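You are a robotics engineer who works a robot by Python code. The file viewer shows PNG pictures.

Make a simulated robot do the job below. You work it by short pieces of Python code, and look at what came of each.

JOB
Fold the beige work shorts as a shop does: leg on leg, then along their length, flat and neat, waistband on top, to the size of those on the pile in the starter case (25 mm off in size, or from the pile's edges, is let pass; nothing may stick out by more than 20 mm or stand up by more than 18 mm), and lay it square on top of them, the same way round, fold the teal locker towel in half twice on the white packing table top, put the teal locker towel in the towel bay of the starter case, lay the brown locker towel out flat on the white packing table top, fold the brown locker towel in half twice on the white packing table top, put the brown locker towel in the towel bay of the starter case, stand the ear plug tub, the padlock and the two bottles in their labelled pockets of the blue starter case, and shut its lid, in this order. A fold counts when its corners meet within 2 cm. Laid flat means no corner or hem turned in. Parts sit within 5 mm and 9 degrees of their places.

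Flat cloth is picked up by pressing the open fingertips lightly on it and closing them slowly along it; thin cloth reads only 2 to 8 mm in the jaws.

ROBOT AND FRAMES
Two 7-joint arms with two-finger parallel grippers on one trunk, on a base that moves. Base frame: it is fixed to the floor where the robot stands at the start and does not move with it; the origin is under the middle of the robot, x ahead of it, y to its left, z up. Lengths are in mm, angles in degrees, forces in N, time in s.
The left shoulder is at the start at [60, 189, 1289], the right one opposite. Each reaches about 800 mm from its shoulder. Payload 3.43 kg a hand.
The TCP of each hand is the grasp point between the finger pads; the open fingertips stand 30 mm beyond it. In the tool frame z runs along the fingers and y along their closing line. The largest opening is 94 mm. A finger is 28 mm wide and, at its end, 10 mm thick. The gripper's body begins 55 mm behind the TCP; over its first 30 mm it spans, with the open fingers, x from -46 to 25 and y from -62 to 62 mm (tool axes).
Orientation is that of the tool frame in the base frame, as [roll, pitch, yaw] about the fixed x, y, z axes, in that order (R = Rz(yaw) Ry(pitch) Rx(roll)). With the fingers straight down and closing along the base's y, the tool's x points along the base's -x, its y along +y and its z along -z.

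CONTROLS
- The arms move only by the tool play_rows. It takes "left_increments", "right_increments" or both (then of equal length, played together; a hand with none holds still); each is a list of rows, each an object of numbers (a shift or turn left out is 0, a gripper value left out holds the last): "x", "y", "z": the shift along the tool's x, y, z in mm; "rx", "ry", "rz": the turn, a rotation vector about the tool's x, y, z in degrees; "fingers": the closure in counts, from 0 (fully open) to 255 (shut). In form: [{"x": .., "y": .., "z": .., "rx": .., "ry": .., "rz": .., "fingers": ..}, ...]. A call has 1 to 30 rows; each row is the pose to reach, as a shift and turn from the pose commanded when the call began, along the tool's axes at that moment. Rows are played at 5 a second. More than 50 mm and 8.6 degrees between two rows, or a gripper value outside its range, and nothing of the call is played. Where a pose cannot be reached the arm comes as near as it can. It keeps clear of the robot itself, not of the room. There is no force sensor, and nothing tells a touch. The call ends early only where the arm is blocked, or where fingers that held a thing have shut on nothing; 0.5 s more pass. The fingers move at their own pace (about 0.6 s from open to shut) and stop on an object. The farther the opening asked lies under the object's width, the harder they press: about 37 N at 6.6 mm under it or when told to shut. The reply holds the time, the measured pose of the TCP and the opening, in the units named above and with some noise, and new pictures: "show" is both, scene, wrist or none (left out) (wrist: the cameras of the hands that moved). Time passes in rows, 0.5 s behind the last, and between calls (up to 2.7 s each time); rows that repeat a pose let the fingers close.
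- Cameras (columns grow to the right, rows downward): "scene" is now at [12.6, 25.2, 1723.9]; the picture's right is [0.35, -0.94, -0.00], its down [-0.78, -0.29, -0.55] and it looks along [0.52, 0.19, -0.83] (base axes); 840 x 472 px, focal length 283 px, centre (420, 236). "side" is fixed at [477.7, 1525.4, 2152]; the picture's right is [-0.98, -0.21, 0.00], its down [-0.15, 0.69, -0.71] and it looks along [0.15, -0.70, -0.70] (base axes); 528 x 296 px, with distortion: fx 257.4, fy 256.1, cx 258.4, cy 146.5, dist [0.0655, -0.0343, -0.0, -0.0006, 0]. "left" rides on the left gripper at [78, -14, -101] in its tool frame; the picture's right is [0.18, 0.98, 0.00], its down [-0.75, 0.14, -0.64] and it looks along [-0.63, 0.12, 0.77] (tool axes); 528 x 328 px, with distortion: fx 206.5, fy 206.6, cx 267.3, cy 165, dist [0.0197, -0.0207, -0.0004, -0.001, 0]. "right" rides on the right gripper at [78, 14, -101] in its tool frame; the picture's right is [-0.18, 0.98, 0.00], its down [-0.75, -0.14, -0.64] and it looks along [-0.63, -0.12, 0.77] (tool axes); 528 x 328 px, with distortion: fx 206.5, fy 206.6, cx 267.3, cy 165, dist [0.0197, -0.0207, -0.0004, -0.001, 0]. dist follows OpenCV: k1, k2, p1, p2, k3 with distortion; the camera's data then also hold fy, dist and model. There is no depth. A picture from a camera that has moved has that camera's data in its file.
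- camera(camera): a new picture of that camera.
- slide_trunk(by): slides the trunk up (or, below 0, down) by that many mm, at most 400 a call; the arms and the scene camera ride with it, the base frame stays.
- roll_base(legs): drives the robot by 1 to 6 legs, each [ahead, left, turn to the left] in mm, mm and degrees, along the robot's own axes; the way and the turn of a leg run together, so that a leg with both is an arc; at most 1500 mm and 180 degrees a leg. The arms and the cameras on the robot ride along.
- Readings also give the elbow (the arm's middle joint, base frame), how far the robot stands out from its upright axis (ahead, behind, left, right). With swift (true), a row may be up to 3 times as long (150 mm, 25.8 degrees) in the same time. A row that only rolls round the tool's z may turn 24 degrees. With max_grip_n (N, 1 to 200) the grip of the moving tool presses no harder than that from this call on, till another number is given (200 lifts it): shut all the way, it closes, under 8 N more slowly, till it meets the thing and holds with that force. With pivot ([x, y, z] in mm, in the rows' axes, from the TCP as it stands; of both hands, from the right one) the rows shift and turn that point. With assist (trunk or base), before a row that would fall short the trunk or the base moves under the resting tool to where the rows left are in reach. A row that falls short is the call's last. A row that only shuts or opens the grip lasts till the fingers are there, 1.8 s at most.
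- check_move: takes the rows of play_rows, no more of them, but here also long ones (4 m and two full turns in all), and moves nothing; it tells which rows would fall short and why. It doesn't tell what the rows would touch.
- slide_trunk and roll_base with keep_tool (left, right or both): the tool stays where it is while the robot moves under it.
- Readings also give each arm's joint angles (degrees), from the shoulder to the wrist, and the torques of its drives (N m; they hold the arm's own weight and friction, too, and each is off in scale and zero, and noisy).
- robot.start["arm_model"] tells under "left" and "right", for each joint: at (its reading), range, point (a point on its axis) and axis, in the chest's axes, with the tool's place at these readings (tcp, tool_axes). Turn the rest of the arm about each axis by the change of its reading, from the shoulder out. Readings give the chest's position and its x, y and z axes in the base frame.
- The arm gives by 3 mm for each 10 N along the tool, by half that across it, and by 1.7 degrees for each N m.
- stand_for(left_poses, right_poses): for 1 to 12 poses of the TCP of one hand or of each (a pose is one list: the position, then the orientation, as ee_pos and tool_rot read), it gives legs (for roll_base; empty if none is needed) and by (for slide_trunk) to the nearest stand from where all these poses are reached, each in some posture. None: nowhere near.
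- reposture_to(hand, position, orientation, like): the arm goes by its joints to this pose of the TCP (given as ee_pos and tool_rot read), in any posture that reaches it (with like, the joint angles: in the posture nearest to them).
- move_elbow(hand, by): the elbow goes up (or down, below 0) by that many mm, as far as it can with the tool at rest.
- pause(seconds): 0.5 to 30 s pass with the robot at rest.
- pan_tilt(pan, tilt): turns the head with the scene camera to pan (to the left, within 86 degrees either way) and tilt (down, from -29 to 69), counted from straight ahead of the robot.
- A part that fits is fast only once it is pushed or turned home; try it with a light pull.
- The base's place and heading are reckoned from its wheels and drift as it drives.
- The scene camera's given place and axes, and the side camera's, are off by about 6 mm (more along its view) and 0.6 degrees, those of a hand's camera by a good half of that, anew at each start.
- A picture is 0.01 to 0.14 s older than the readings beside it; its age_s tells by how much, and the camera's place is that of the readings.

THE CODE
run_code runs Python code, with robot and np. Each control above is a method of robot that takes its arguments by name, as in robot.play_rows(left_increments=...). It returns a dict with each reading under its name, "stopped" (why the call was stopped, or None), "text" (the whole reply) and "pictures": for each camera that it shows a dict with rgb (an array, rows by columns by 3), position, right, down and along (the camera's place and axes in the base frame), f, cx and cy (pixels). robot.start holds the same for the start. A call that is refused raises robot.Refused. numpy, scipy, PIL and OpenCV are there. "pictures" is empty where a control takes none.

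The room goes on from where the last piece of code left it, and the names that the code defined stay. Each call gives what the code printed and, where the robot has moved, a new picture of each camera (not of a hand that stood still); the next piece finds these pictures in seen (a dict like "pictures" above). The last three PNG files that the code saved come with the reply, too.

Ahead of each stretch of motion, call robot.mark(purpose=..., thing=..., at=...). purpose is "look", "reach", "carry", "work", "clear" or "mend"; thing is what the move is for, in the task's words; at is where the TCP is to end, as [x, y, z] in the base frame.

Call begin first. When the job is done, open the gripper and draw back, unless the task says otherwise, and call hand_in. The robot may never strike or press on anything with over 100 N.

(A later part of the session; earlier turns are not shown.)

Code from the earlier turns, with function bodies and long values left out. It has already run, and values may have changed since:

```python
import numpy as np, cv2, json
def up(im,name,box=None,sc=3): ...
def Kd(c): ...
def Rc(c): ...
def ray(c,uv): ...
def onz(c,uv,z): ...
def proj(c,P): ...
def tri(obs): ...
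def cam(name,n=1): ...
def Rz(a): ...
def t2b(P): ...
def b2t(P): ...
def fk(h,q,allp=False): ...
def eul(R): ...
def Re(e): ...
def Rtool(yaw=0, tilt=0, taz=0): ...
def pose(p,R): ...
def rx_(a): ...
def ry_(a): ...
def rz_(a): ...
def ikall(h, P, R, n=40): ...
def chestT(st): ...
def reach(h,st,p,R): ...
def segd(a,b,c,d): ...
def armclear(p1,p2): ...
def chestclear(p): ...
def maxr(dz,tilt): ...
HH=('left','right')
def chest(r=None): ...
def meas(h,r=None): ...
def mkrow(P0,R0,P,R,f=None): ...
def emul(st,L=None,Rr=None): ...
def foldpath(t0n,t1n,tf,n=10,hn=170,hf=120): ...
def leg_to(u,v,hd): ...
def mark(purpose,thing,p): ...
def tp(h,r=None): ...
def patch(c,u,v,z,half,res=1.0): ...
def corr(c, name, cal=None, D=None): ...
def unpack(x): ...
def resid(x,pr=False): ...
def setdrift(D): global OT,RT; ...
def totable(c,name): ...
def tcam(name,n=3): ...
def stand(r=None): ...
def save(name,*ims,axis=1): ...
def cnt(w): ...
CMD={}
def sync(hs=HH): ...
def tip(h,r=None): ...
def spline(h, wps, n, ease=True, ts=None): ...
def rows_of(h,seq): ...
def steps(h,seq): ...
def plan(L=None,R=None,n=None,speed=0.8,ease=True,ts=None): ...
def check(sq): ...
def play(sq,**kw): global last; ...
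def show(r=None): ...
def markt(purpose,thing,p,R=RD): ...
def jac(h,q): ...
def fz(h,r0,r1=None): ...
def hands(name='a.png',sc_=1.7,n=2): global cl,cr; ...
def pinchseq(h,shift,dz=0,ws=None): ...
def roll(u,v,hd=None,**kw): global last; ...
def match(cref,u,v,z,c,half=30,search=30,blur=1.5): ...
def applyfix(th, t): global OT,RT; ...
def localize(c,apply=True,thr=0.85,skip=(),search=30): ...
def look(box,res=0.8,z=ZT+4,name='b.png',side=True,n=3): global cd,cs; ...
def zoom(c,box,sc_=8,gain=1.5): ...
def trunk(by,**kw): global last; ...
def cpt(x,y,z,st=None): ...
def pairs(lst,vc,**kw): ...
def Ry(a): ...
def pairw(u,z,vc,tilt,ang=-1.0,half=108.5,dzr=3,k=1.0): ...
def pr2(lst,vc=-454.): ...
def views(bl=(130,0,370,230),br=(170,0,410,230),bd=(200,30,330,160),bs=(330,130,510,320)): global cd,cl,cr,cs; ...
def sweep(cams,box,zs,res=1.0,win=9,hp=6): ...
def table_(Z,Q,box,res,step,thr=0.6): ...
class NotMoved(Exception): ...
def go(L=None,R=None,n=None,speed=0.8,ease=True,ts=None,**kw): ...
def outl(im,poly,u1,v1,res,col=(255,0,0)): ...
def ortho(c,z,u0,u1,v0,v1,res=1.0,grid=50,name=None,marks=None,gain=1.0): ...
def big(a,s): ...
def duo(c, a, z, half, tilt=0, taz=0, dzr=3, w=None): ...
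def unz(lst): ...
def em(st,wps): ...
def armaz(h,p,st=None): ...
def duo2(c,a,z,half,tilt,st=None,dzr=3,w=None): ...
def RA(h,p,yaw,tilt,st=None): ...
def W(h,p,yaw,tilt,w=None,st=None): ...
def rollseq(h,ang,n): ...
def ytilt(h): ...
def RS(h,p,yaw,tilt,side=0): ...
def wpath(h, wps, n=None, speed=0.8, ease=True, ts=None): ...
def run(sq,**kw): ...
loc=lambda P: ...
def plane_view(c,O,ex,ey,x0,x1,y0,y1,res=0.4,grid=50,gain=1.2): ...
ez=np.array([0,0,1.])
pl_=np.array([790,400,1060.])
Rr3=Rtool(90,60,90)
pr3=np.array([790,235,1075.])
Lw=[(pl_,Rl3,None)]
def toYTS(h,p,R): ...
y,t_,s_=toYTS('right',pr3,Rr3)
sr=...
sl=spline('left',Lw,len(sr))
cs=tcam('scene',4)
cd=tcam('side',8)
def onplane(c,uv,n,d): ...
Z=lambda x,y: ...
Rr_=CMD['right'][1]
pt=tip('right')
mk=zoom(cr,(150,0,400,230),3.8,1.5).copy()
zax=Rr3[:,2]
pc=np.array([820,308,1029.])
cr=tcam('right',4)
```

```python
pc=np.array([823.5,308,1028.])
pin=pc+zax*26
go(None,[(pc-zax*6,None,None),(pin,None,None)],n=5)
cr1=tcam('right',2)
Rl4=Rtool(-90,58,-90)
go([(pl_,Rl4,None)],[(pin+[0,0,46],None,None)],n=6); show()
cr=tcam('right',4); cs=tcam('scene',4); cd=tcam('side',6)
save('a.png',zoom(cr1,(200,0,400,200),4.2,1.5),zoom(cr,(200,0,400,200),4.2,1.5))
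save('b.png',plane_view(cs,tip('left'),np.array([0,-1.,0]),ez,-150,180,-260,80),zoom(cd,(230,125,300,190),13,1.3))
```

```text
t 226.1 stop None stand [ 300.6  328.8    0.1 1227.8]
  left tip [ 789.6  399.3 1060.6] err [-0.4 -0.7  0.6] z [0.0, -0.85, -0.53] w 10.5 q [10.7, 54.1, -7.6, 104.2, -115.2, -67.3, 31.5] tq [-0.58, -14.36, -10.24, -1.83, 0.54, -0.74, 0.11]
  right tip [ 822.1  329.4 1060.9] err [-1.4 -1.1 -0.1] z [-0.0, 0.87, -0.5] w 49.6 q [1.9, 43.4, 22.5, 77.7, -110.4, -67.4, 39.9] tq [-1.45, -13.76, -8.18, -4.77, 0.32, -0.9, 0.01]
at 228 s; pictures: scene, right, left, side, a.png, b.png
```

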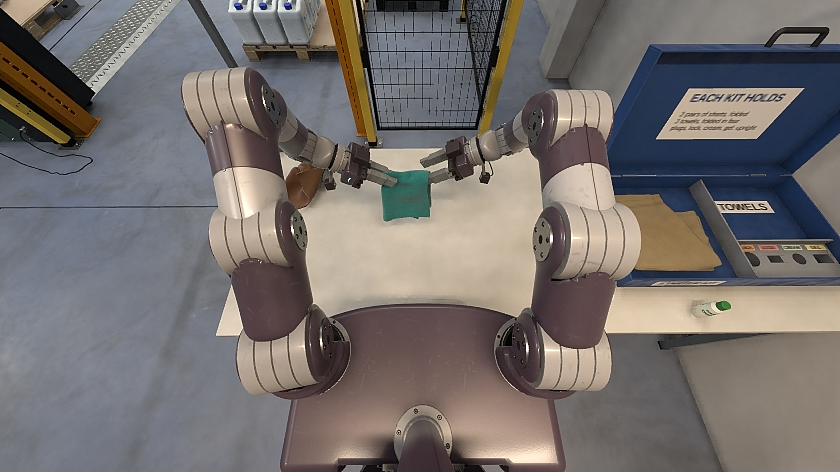

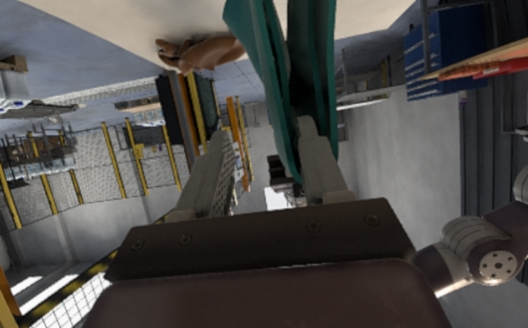

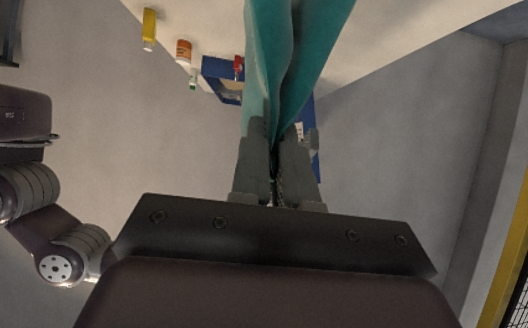

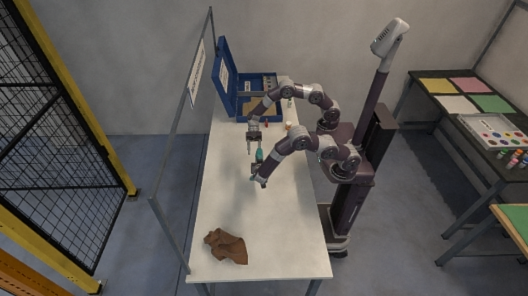

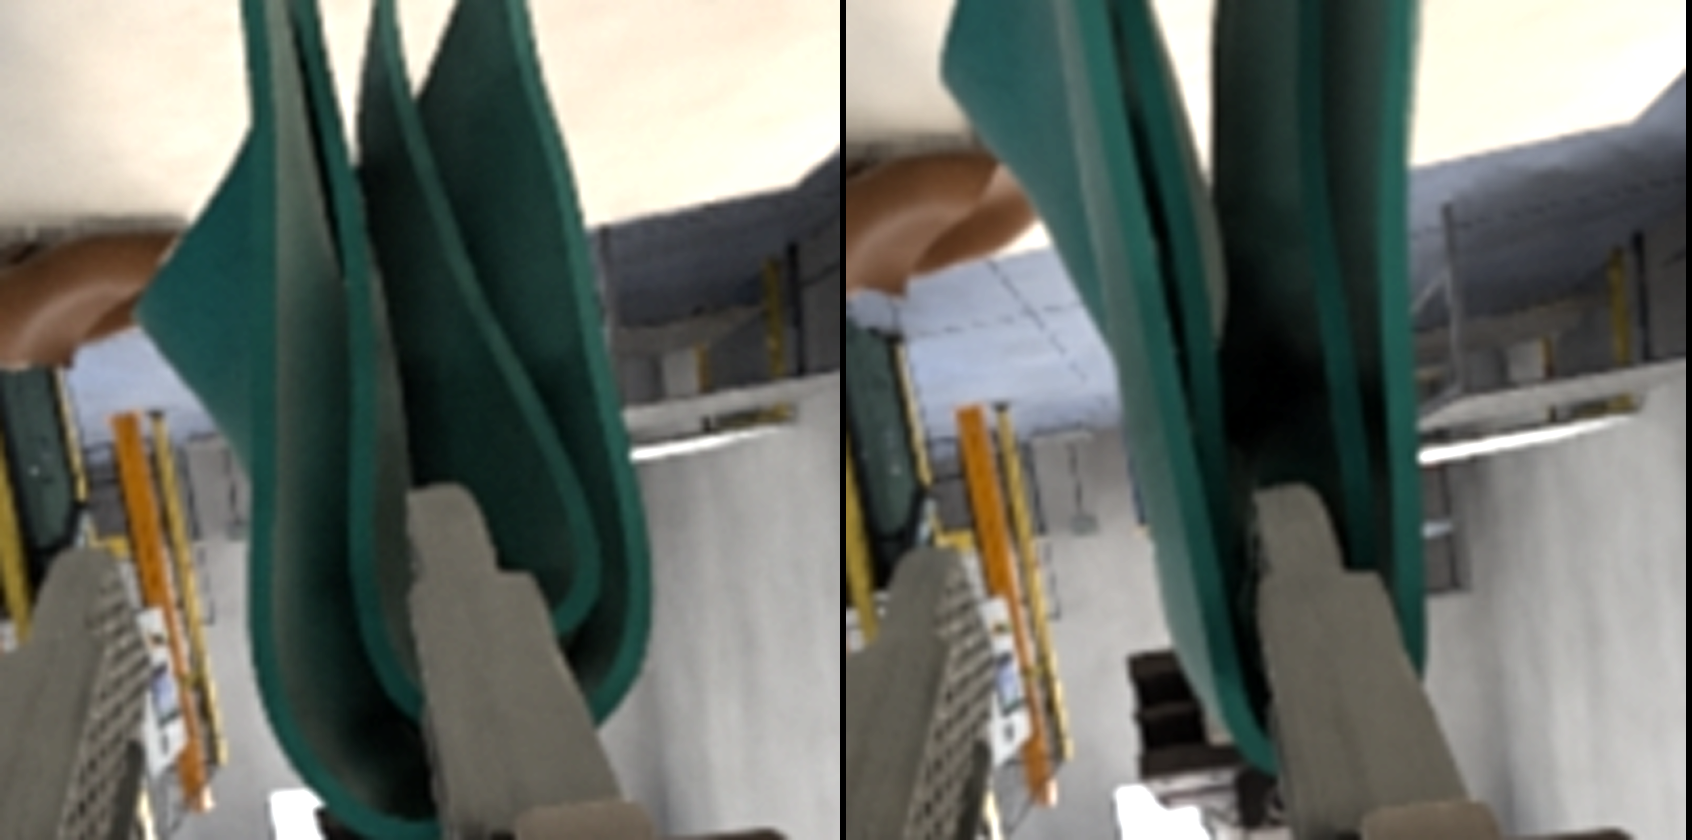

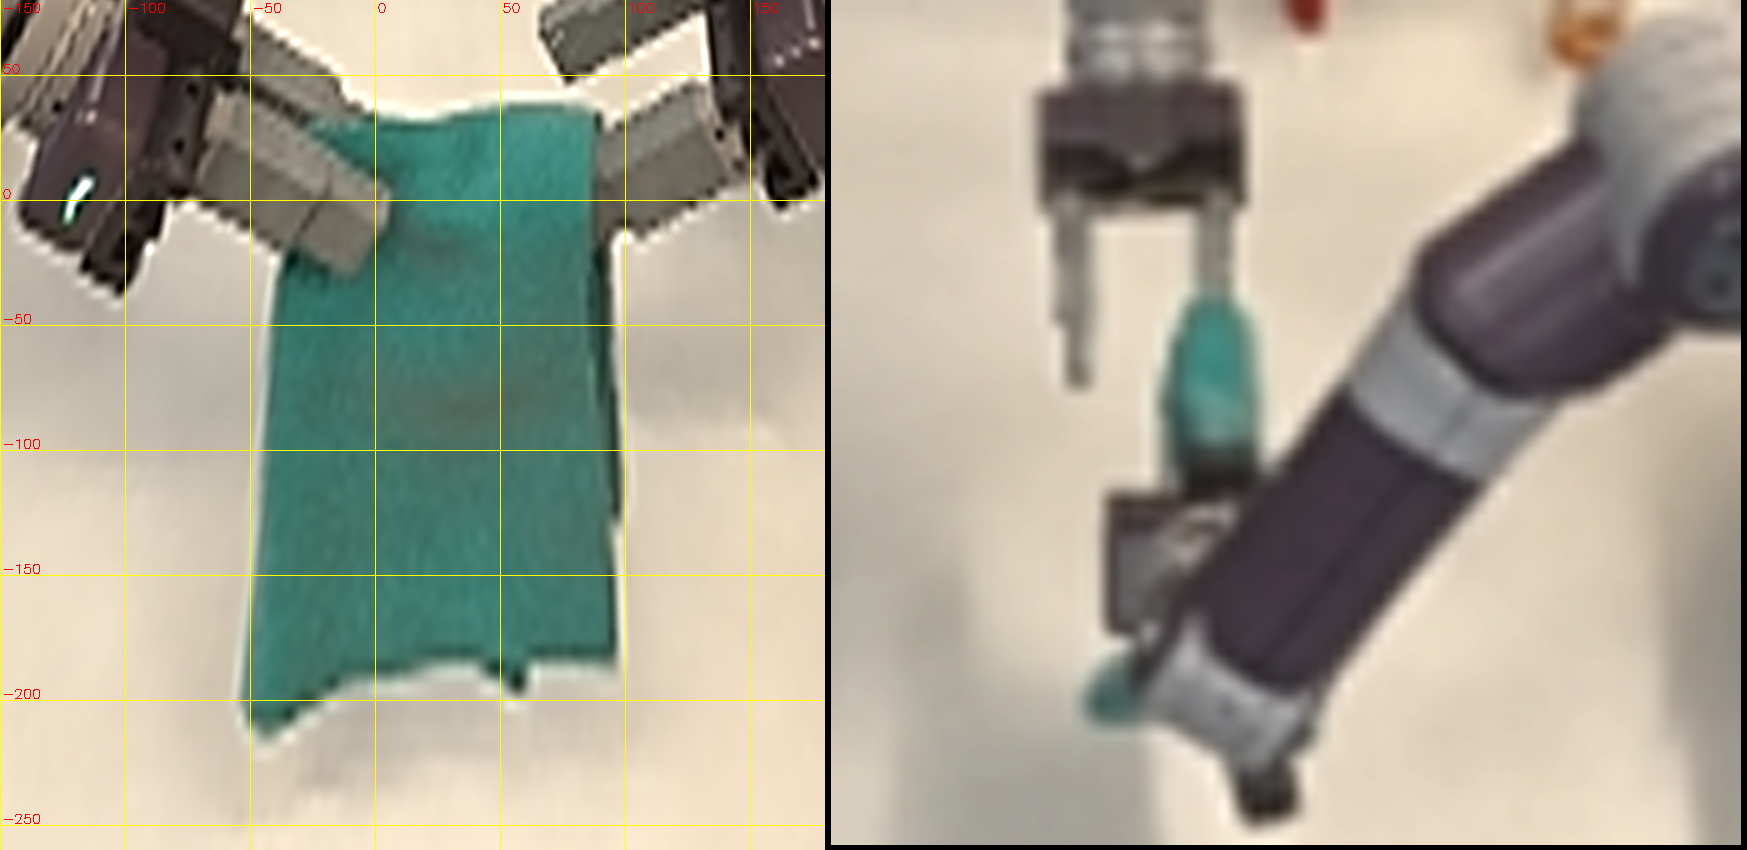

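```python
p_,R_0=CMD['right']
Rl5=Rtool(-90,70,-90); Rr5=Rtool(90,88,90)
Lw=[(pl_+[0,0,8],Rtool(-90,64,-90),None),(pl_+[0,0,45],Rl5,None)]
Rw=[(p_+[0,-42,0],Rtool(90,64,90),None),((815,262,1010),Rtool(90,78,90),None),((815,258,972),Rr5,40)]
sq=plan(Lw,Rw,n=10); t=check(sq); print(t)
if 'every' in t:
    markt('mend','teal locker towel',Rw[-1][0],Rr5); play(sq); show()
    cr=tcam('right',4); cs=tcam('scene',4)
    save('a.png',zoom(cr,(140,0,400,230),3.7,1.5),plane_view(cs,tip('left'),np.array([0,-1.,0]),ez,-130,180,-260,80))
```

```text
every row is in reach
t 233.8 stop None stand [ 300.6  328.8    0.1 1227.8]
  left tip [ 789.5  398.8 1105.7] err [-0.5 -1.2  0.7] z [-0.0, -0.94, -0.34] w 10.5 q [13.4, 54.2, -7.3, 102.9, -111.5, -79.2, 29.9] tq [-0.63, -13.62, -10.25, -2.2, 0.62, -1.09, 0.1]
  right tip [813.5 256.7 972.2] err [-1.5 -1.3  0.2] z [-0.0, 1.0, -0.03] w 41.8 q [14.9, 78.0, 20.1, 54.0, -104.3, -95.4, 26.7] tq [-0.88, -16.08, -6.62, -2.83, 0.34, -0.98, 0.03]
at 235 s; pictures: scene, right, left, side, a.png
```

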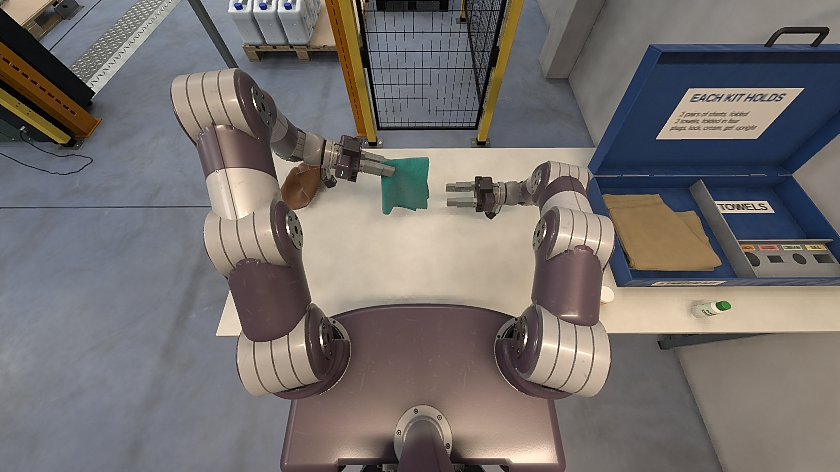

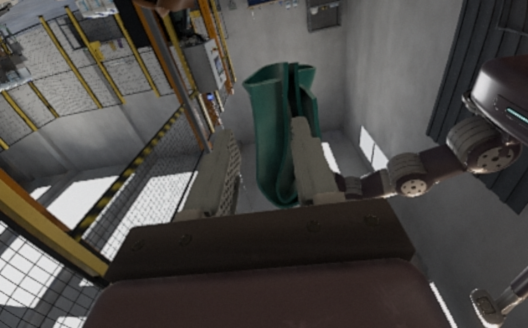

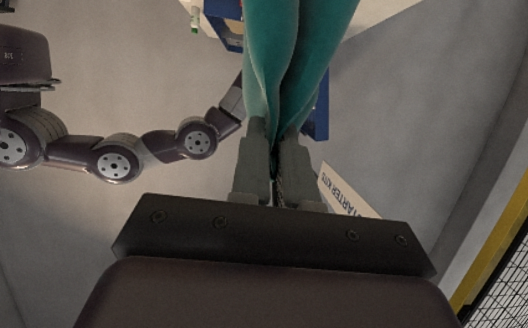

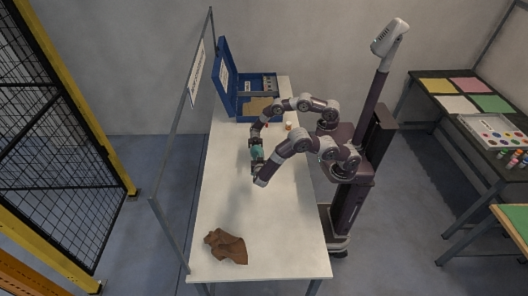

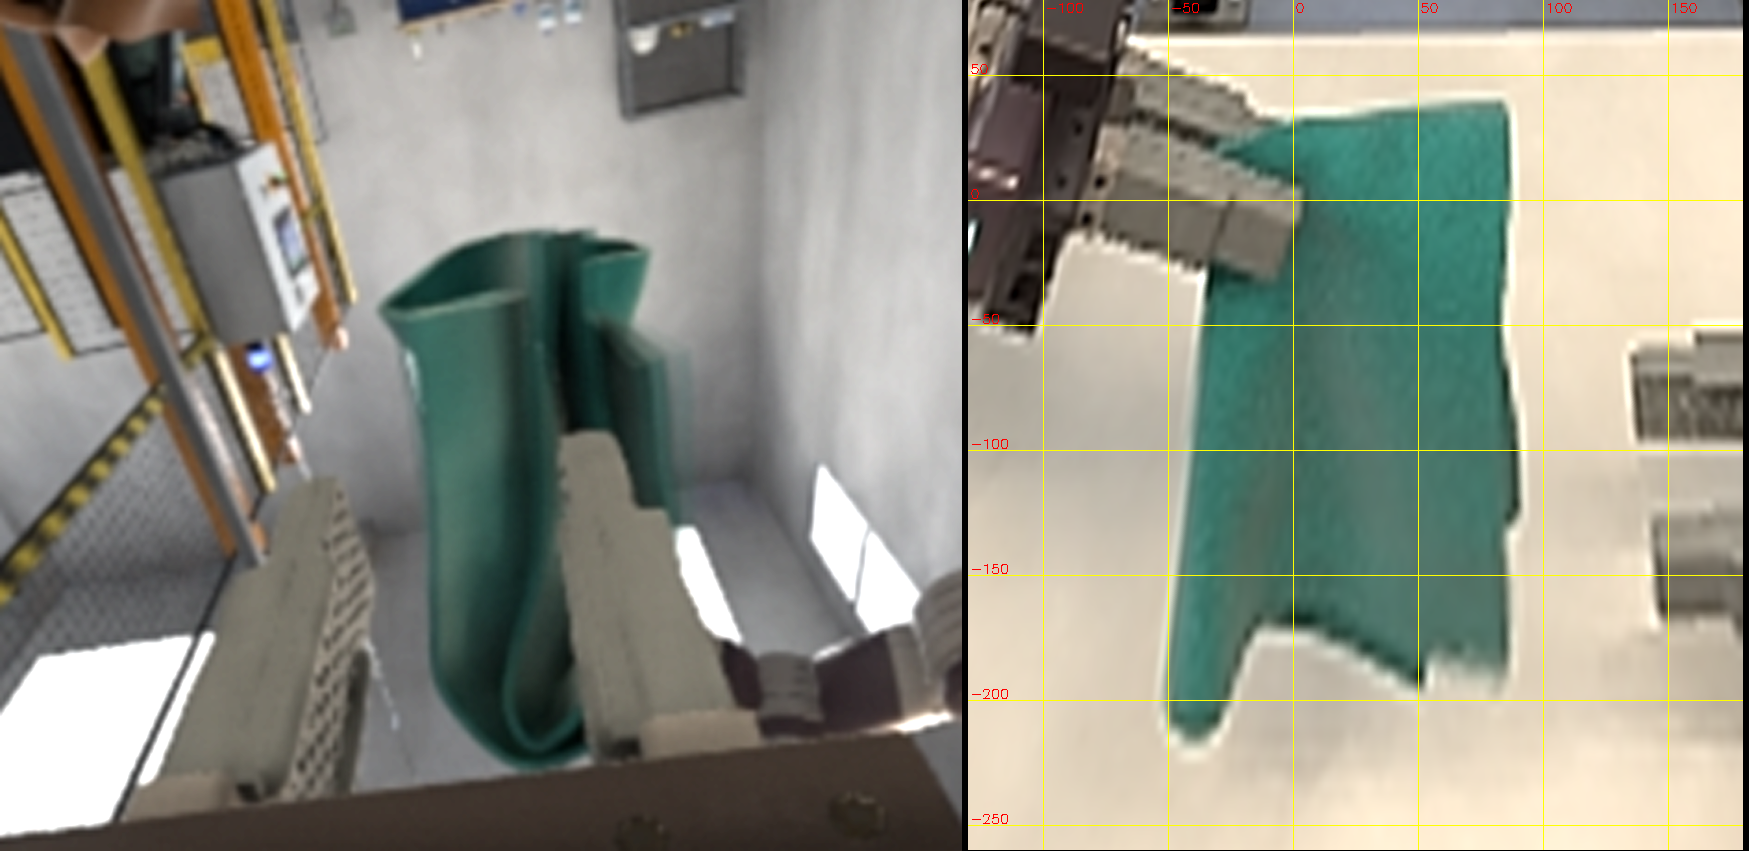

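```python
cr=tcam('right',5); cs=tcam('scene',5)
save('a.png',zoom(cr,(225,45,345,145),8.5,1.7),plane_view(cs,tip('left'),np.array([0,-1.,0]),ez,-80,180,-260,80))
```

```text
at 235 s; pictures: a.png
```

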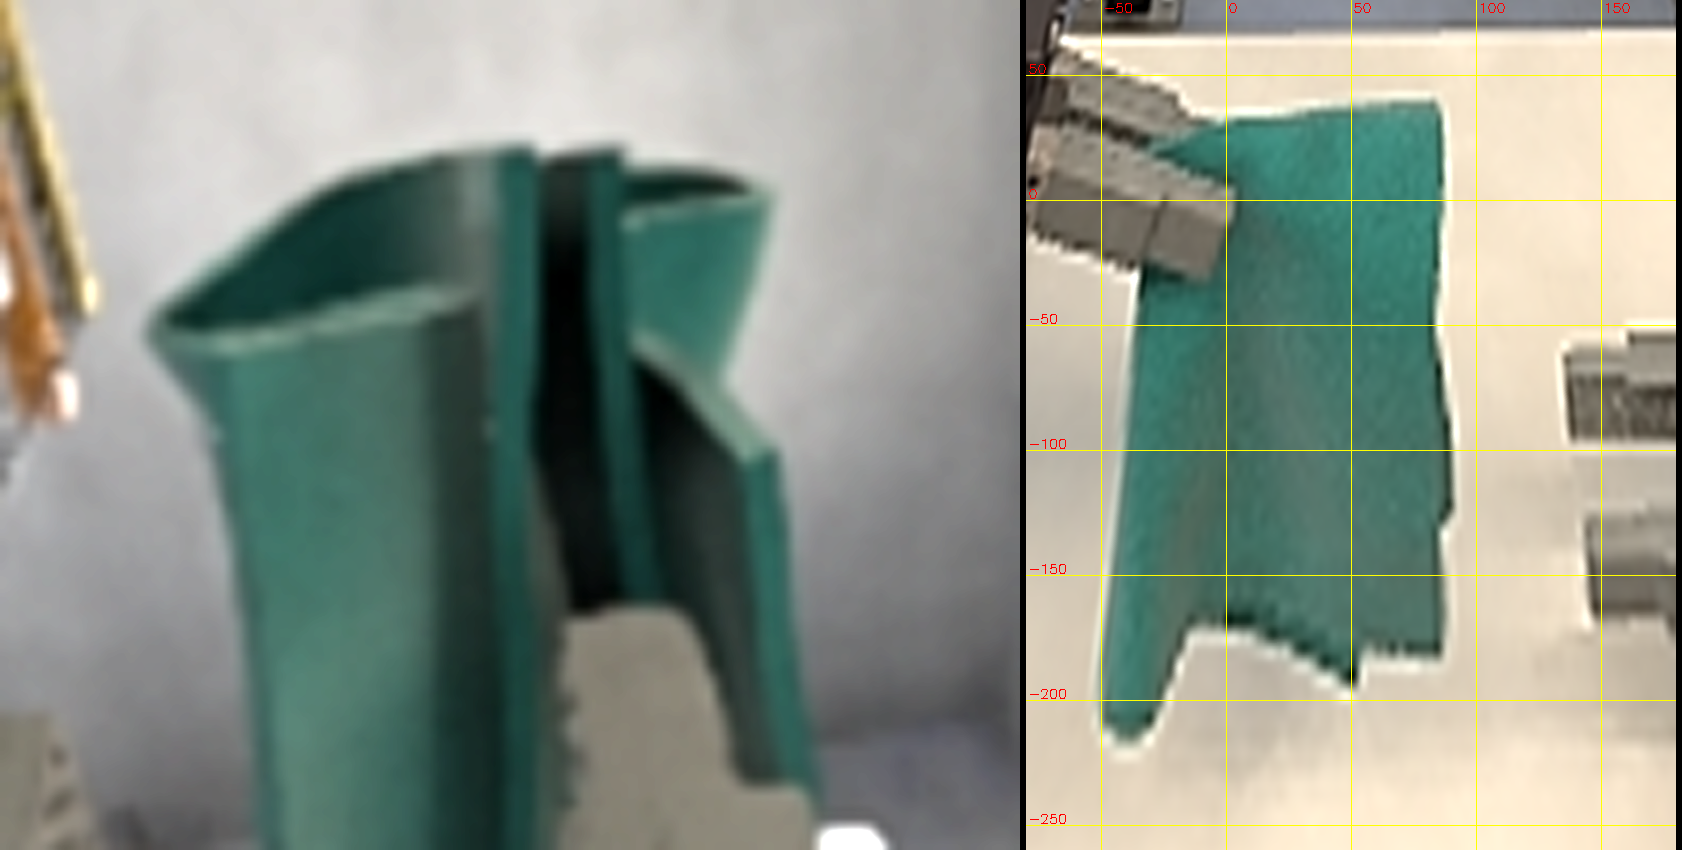

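```python
Z=lambda x,y:(225+x/8.5,45+y/8.5)
PV=lambda x,z:tuple(proj(cs,tip('left')+np.array([0,-x,z])))
for nm,s_ in (('farU',PV(91,-130)),('nearU',PV(87,-183)),('nearD',PV(52,-196)),('nearTube',PV(-40,-215))):
    for q in ((220,350),(150,330),(470,290),(520,150),(605,150),(762,455),(770,195)):
        P,e=tri([(cr,Z(*q)),(cs,s_)])
        if np.abs(e).max()<3: print(nm,q,P,e)
print(tip('right'))
```

```text
nearU (605, 150) [780.8 312.2 939.9] [array([ 2., -2.]), array([ 0. , -0.7])]
nearU (770, 195) [769.  312.6 949.7] [array([-2.5,  2.2]), array([-0. ,  0.9])]
nearD (770, 195) [760.6 345.9 956.7] [array([ 0.7, -0.6]), array([-0. , -0.3])]
[813.5 256.7 972.2]
at 235 s; pictures: none, as the robot has not moved
```

```python
im=zoom(cr,(225,45,345,145),8.5,1.7).copy()
cols={'farU':(255,0,0),'nearU':(255,255,0),'nearD':(0,0,255),'nearTube':(255,0,255)}
for nm,s_ in (('farU',PV(91,-130)),('nearU',PV(87,-183)),('nearD',PV(52,-196)),('nearTube',PV(-40,-215))):
    for z in range(920,1011,10):
        P=onz(cs,s_,z); q=proj(cr,P); q=(int((q[0]-225)*8.5),int((q[1]-45)*8.5))
        cv2.circle(im,q,4,cols[nm],-1); cv2.putText(im,'%d'%z,(q[0]+5,q[1]),0,0.45,cols[nm],1)
    print(nm,onz(cs,s_,950),onz(cs,s_,970))
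save('a.png',im,zoom(cs,(375,150,440,220),12,1.3))
```

```text
farU [807.5 306.9 950. ] [793.5 307.6 970. ]
nearU [771.8 312.6 950. ] [758.8 313.2 970. ]
nearD [763.8 346.  950. ] [751.1 345.7 970. ]
nearTube [752.7 430.5 950. ] [740.3 427.7 970. ]
at 235 s; pictures: a.png
```

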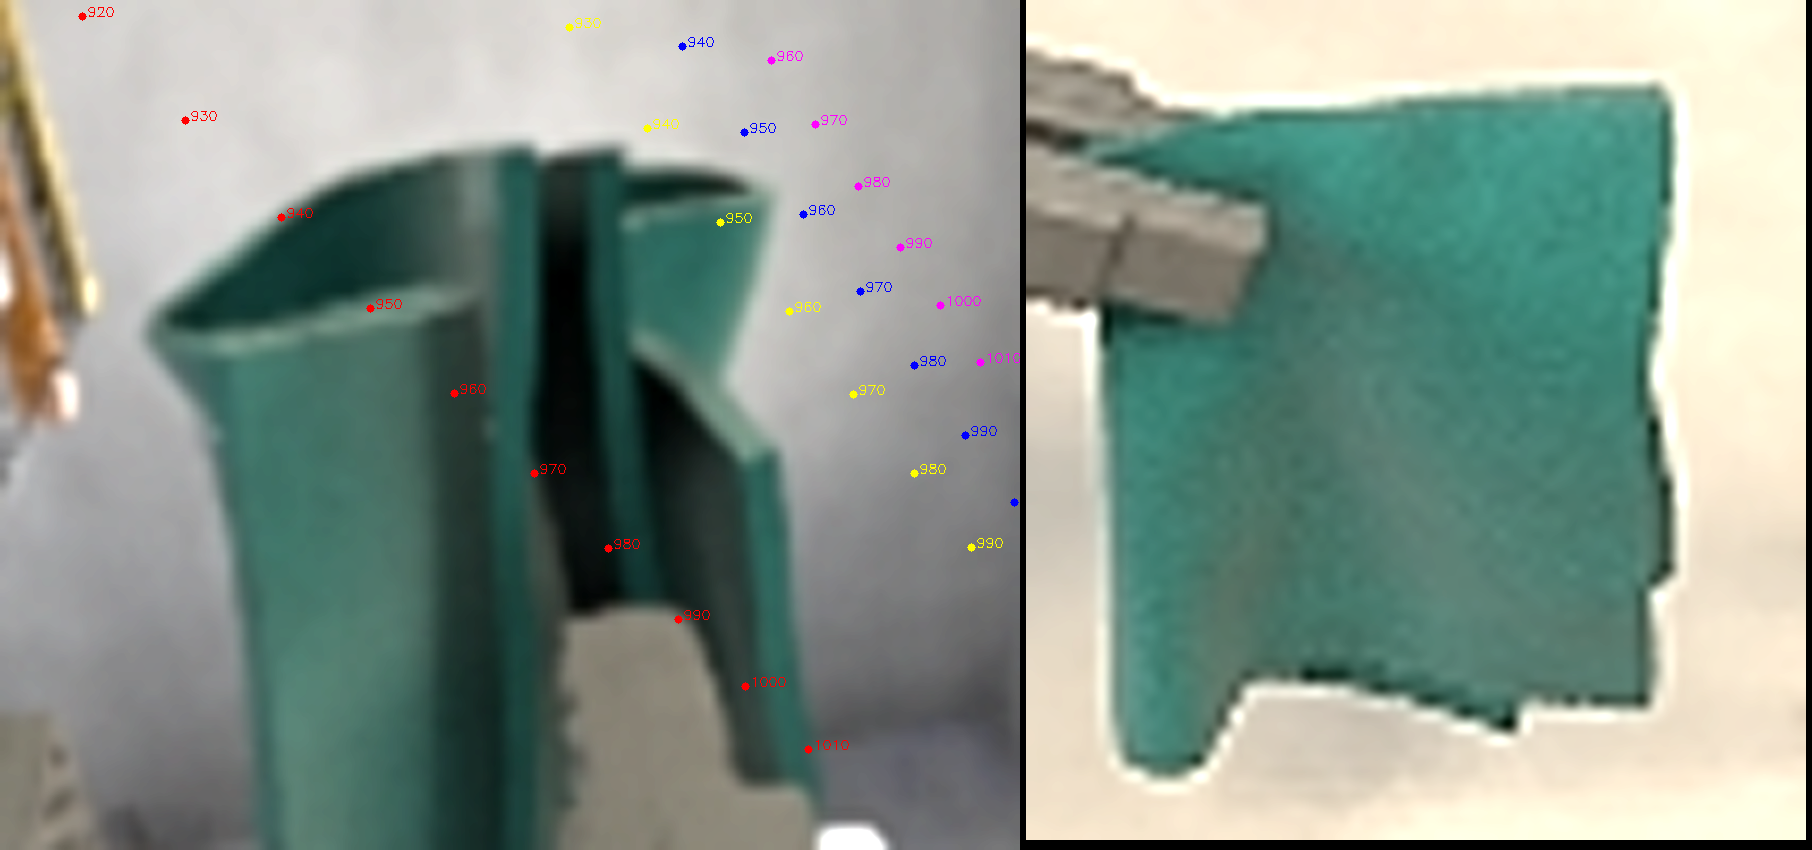

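```python
for nm,q,v_ in (('farU',(228,355),306),('farU up',(262,800),304),('farU hem',(470,290),360),('farD',(520,150),346),('nearU',(762,455),311)): print(nm,onplane(cr,Z(*q),[0,1,0],v_))
A=onplane(cr,Z(228,355),[0,1,0],306)
g=np.array([A[0]-4+1.5,335,A[2]+17]); print(g)
markt('mend','teal locker towel',g,Rr5)
s=spline('right',[(g+[0,-40,1],None,None),(g,None,None)],6)+[(g,Rr5,w) for w in (28,14,0,0)]
run({'right':s}); show()
cr=tcam('right',3); cs=tcam('scene',4)
save('a.png',zoom(cr,(190,20,350,200),4.7,1.7),zoom(cs,(375,150,460,220),11,1.3))
```

```text
farU [822.5 306.  951.6]
farU up [ 830.2  304.  1001.9]
farU hem [797.3 360.  965.2]
farD [789.4 346.  947. ]
nearU [769.1 311.  973.9]
[820.  335.  968.6]
t 238.6 stop None stand [ 300.6  328.8    0.1 1227.8]
  left tip [ 789.6  399.2 1105.4] err [-0.4 -0.8  0.4] z [0.0, -0.94, -0.34] w 10.5 q [13.4, 54.2, -7.3, 102.8, -111.5, -79.1, 29.9] tq [-0.5, -14.16, -10.4, -2.17, 0.62, -0.99, 0.1]
  right tip [819.3 334.  968.9] err [-0.7 -1.   0.3] z [-0.0, 1.0, -0.03] w 2.7 q [5.3, 77.0, 21.5, 55.6, -95.7, -90.8, 25.6] tq [-0.92, -15.11, -6.65, -3.56, 0.25, -1.03, 0.02]
at 239 s; pictures: scene, right, side, a.png
```

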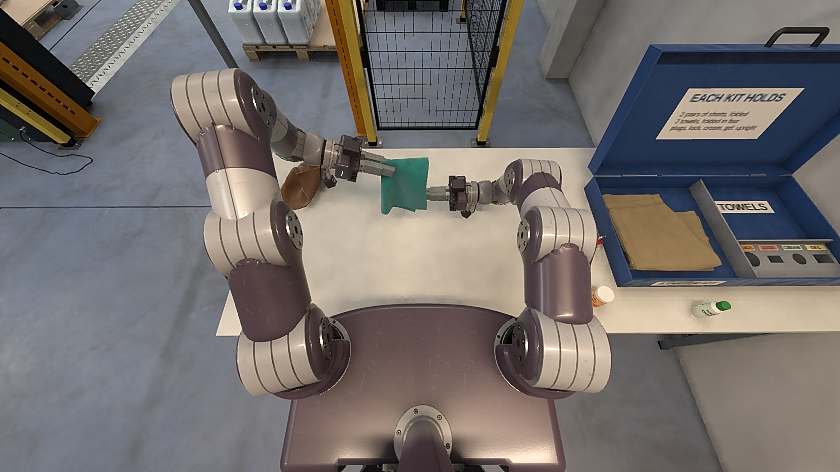

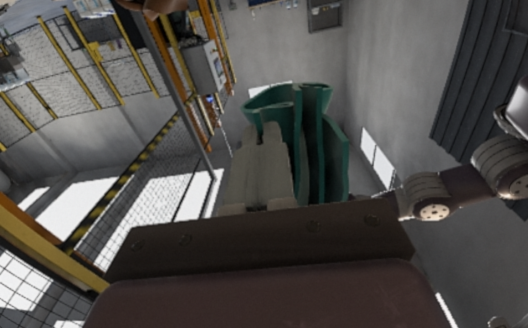

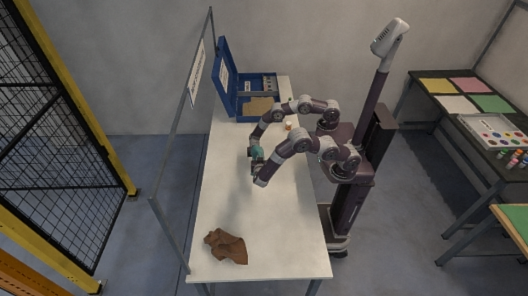

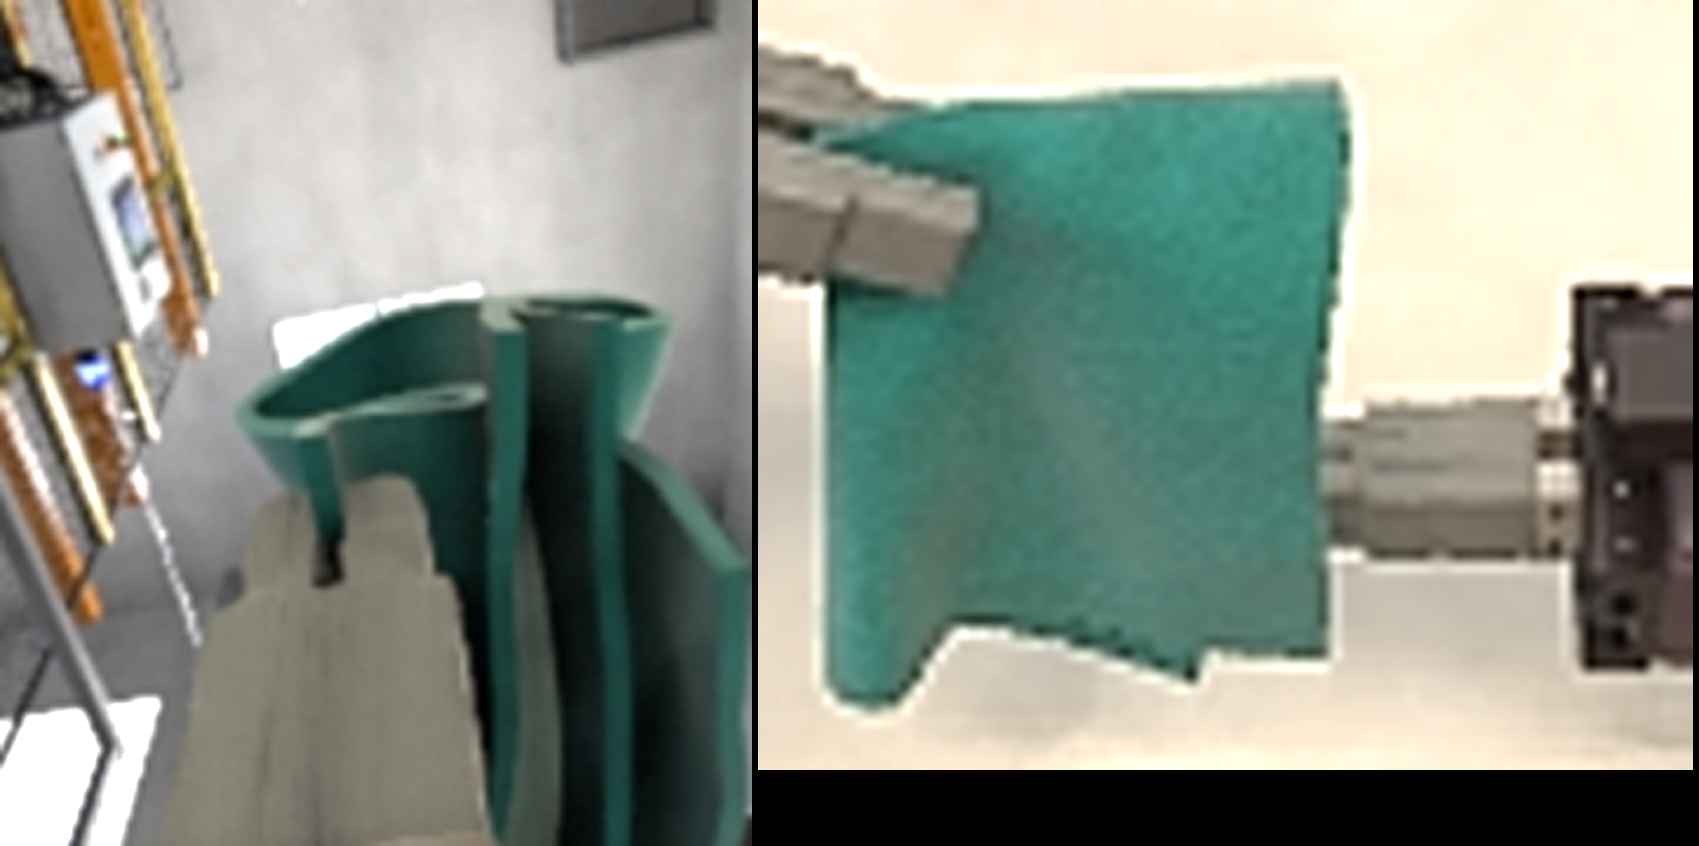

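```python
LP=[np.array(x,float) for x in ((715,400,1040),(650,400,985),(695,400,945),(765,400,880),(835,400,832))]
RO=[(50,-80,-100),(70,-88,-60),(70,-90,-20),(62,-88,45),(50,-82,90)]
Ll=[66,62,58,52,45]; Rl_=[78,66,55,42,32]
Lw=[(p,Ry(t)@Rtool(-90,l,-90),None) for p,l,t in zip(LP,Ll,(0,0,2,4,6))]
Rw=[(p+o,Ry(-t)@Rtool(90,l,90),None) for p,o,l,t in zip(LP,RO,Rl_,(0,0,3,8,12))]
ts=[0.17,0.36,0.55,0.78,1.0]
sq=plan(Lw,Rw,n=20,ts=ts); print([steps(h,sq[h]) for h in HH],max(np.linalg.norm(a[0]-b[0]) for a,b in zip(sq['left'],sq['right']))); t=check(sq); print(t)
if 'every' in t:
    markt('mend','teal locker towel',Lw[-1][0],Lw[-1][1]); play(sq); show()
    cl=tcam('left',2); cr=tcam('right',2)
    save('a.png',big(cl['rgb'],1.7),big(cr['rgb'],1.7)); look((560,980,180,560),0.55)
```

```text
[np.float64(0.5991984655261079), np.float64(0.4441393677976944)] 151.01599157676247
every row is in reach
t 243.8 stop None stand [ 300.6  328.8    0.1 1227.8]
  left tip [834.4 400.1 832.9] err [-0.6  0.1  0.9] z [-0.07, -0.71, -0.7] w 10.5 q [5.6, 89.5, -6.7, 66.7, -124.2, -57.8, 43.9] tq [-0.33, -15.63, -10.81, -1.9, 0.26, -0.31, 0.14]
  right tip [883.6 316.8 922.1] err [-1.4 -1.2  0.1] z [0.18, 0.53, -0.83] w 2.7 q [-6.0, 57.1, 18.4, 69.7, -118.6, -35.7, 40.8] tq [-0.46, -16.04, -8.63, -5.13, 0.33, -0.18, -0.04]
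at 244 s; pictures: scene, right, left, side, a.png, b.png
```

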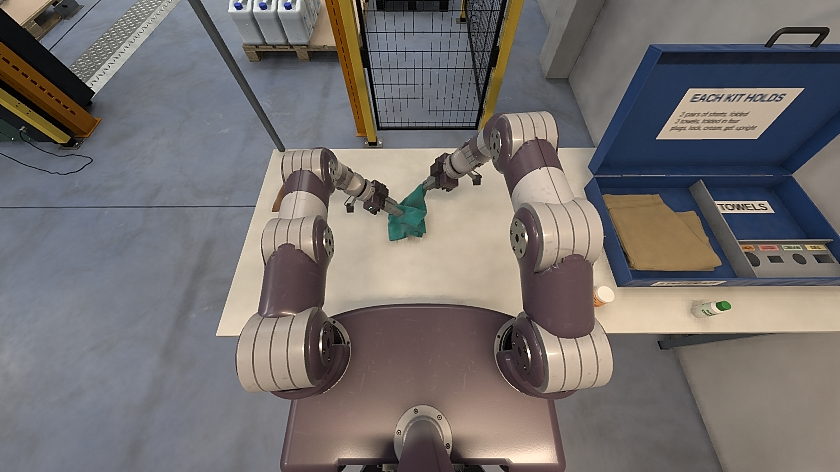

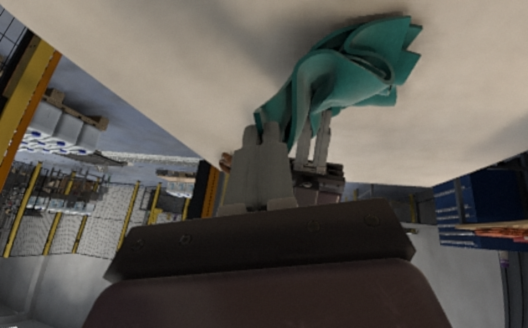

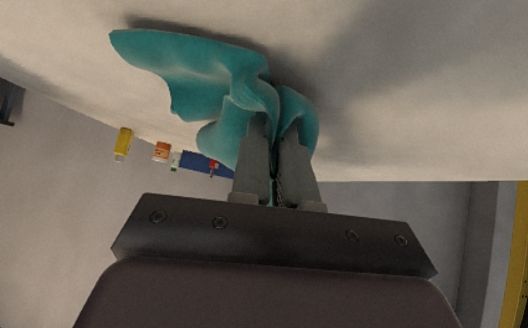

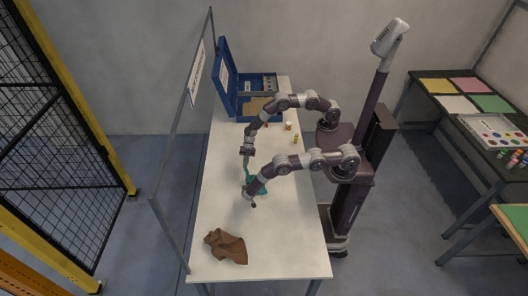

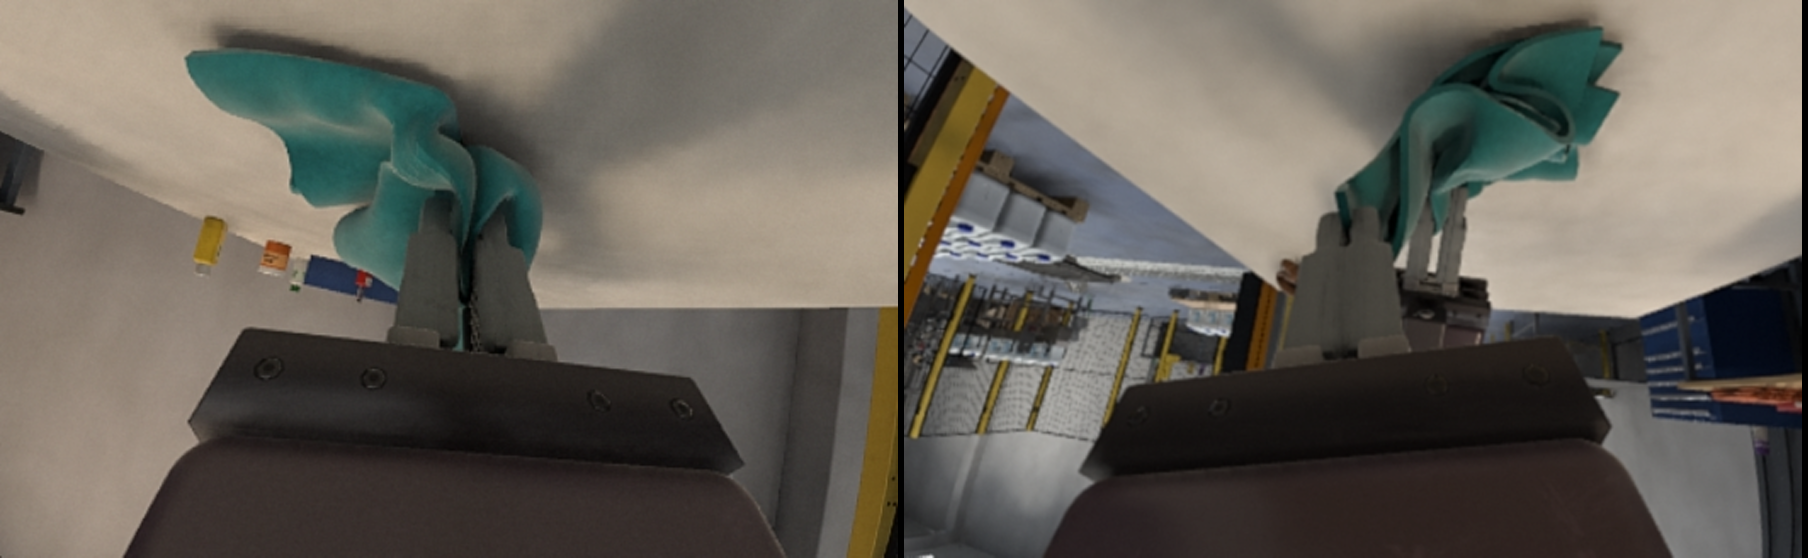

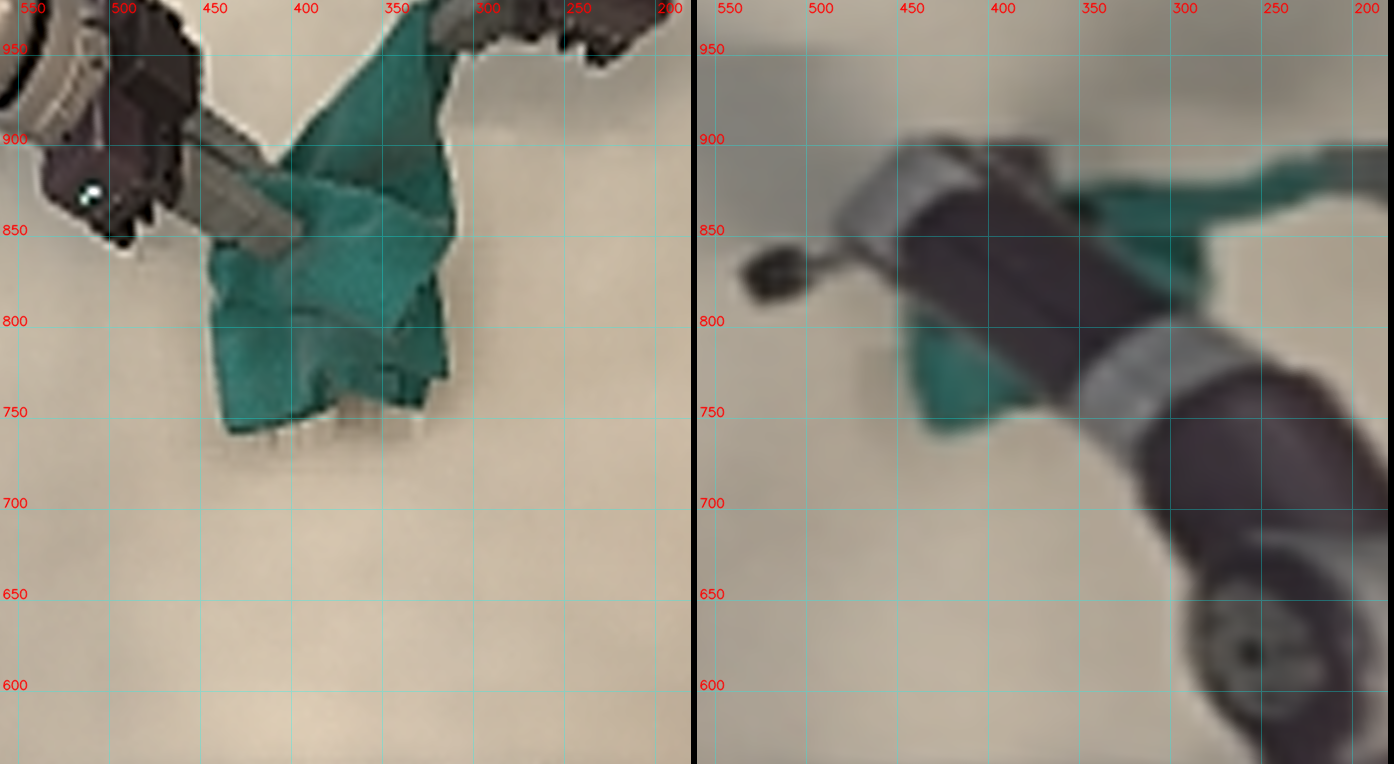

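```python
pL,RL=CMD['left']; pR,RR=CMD['right']
markt('mend','teal locker towel',[790,260,1250],Rtool(90,28,90))
Lw=[(pL-RL[:,2]*55,RL,40),((790,500,880),Rtool(-90,56,-90),44),((760,520,885),Rtool(-90,62,-90),44)]
Rw=[(pR+[-5,-4,25],RR,None),((840,285,1050),Ry(-8)@Rtool(90,30,90),None),((780,270,1165),Ry(-5)@Rtool(90,30,90),None)]
sq=plan(Lw,Rw,n=12,ts=[0.25,0.62,1.0])
sq['left']=[(pL,RL,40)]+[(p,R,max(w,40)) for p,R,w in sq['left']]; sq['right']=[(pR,RR,0)]+sq['right']
run(sq); trunk(90); show()
cl=tcam('left',2); cs=tcam('scene',3); cd=tcam('side',5)
save('a.png',big(cl['rgb'],2)); save('b.png',zoom(cs,(380,110,500,260),5.5,1.2),zoom(cd,(225,110,300,190),10.3,1.3))
```

```text
t 253.6 stop None stand [ 300.6  328.8    0.1 1317.3]
  left tip [759.7 519.3 975. ] err [0. 0. 0.] z [-0.0, -0.88, -0.47] w 43.5 q [27.7, 84.2, -5.1, 81.1, -124.9, -72.3, 18.2] tq [0.25, -15.51, -10.02, -0.85, 0.29, -0.81, 0.0]
  right tip [ 779.2  269.5 1255. ] err [0. 0. 0.] z [0.08, 0.5, -0.86] w 2.7 q [-1.4, 18.5, 9.8, 98.0, -142.2, -54.2, 67.3] tq [-0.95, -11.76, -7.73, -5.19, 0.22, -0.22, 0.14]
at 255 s; pictures: scene, right, left, side, a.png, b.png
```

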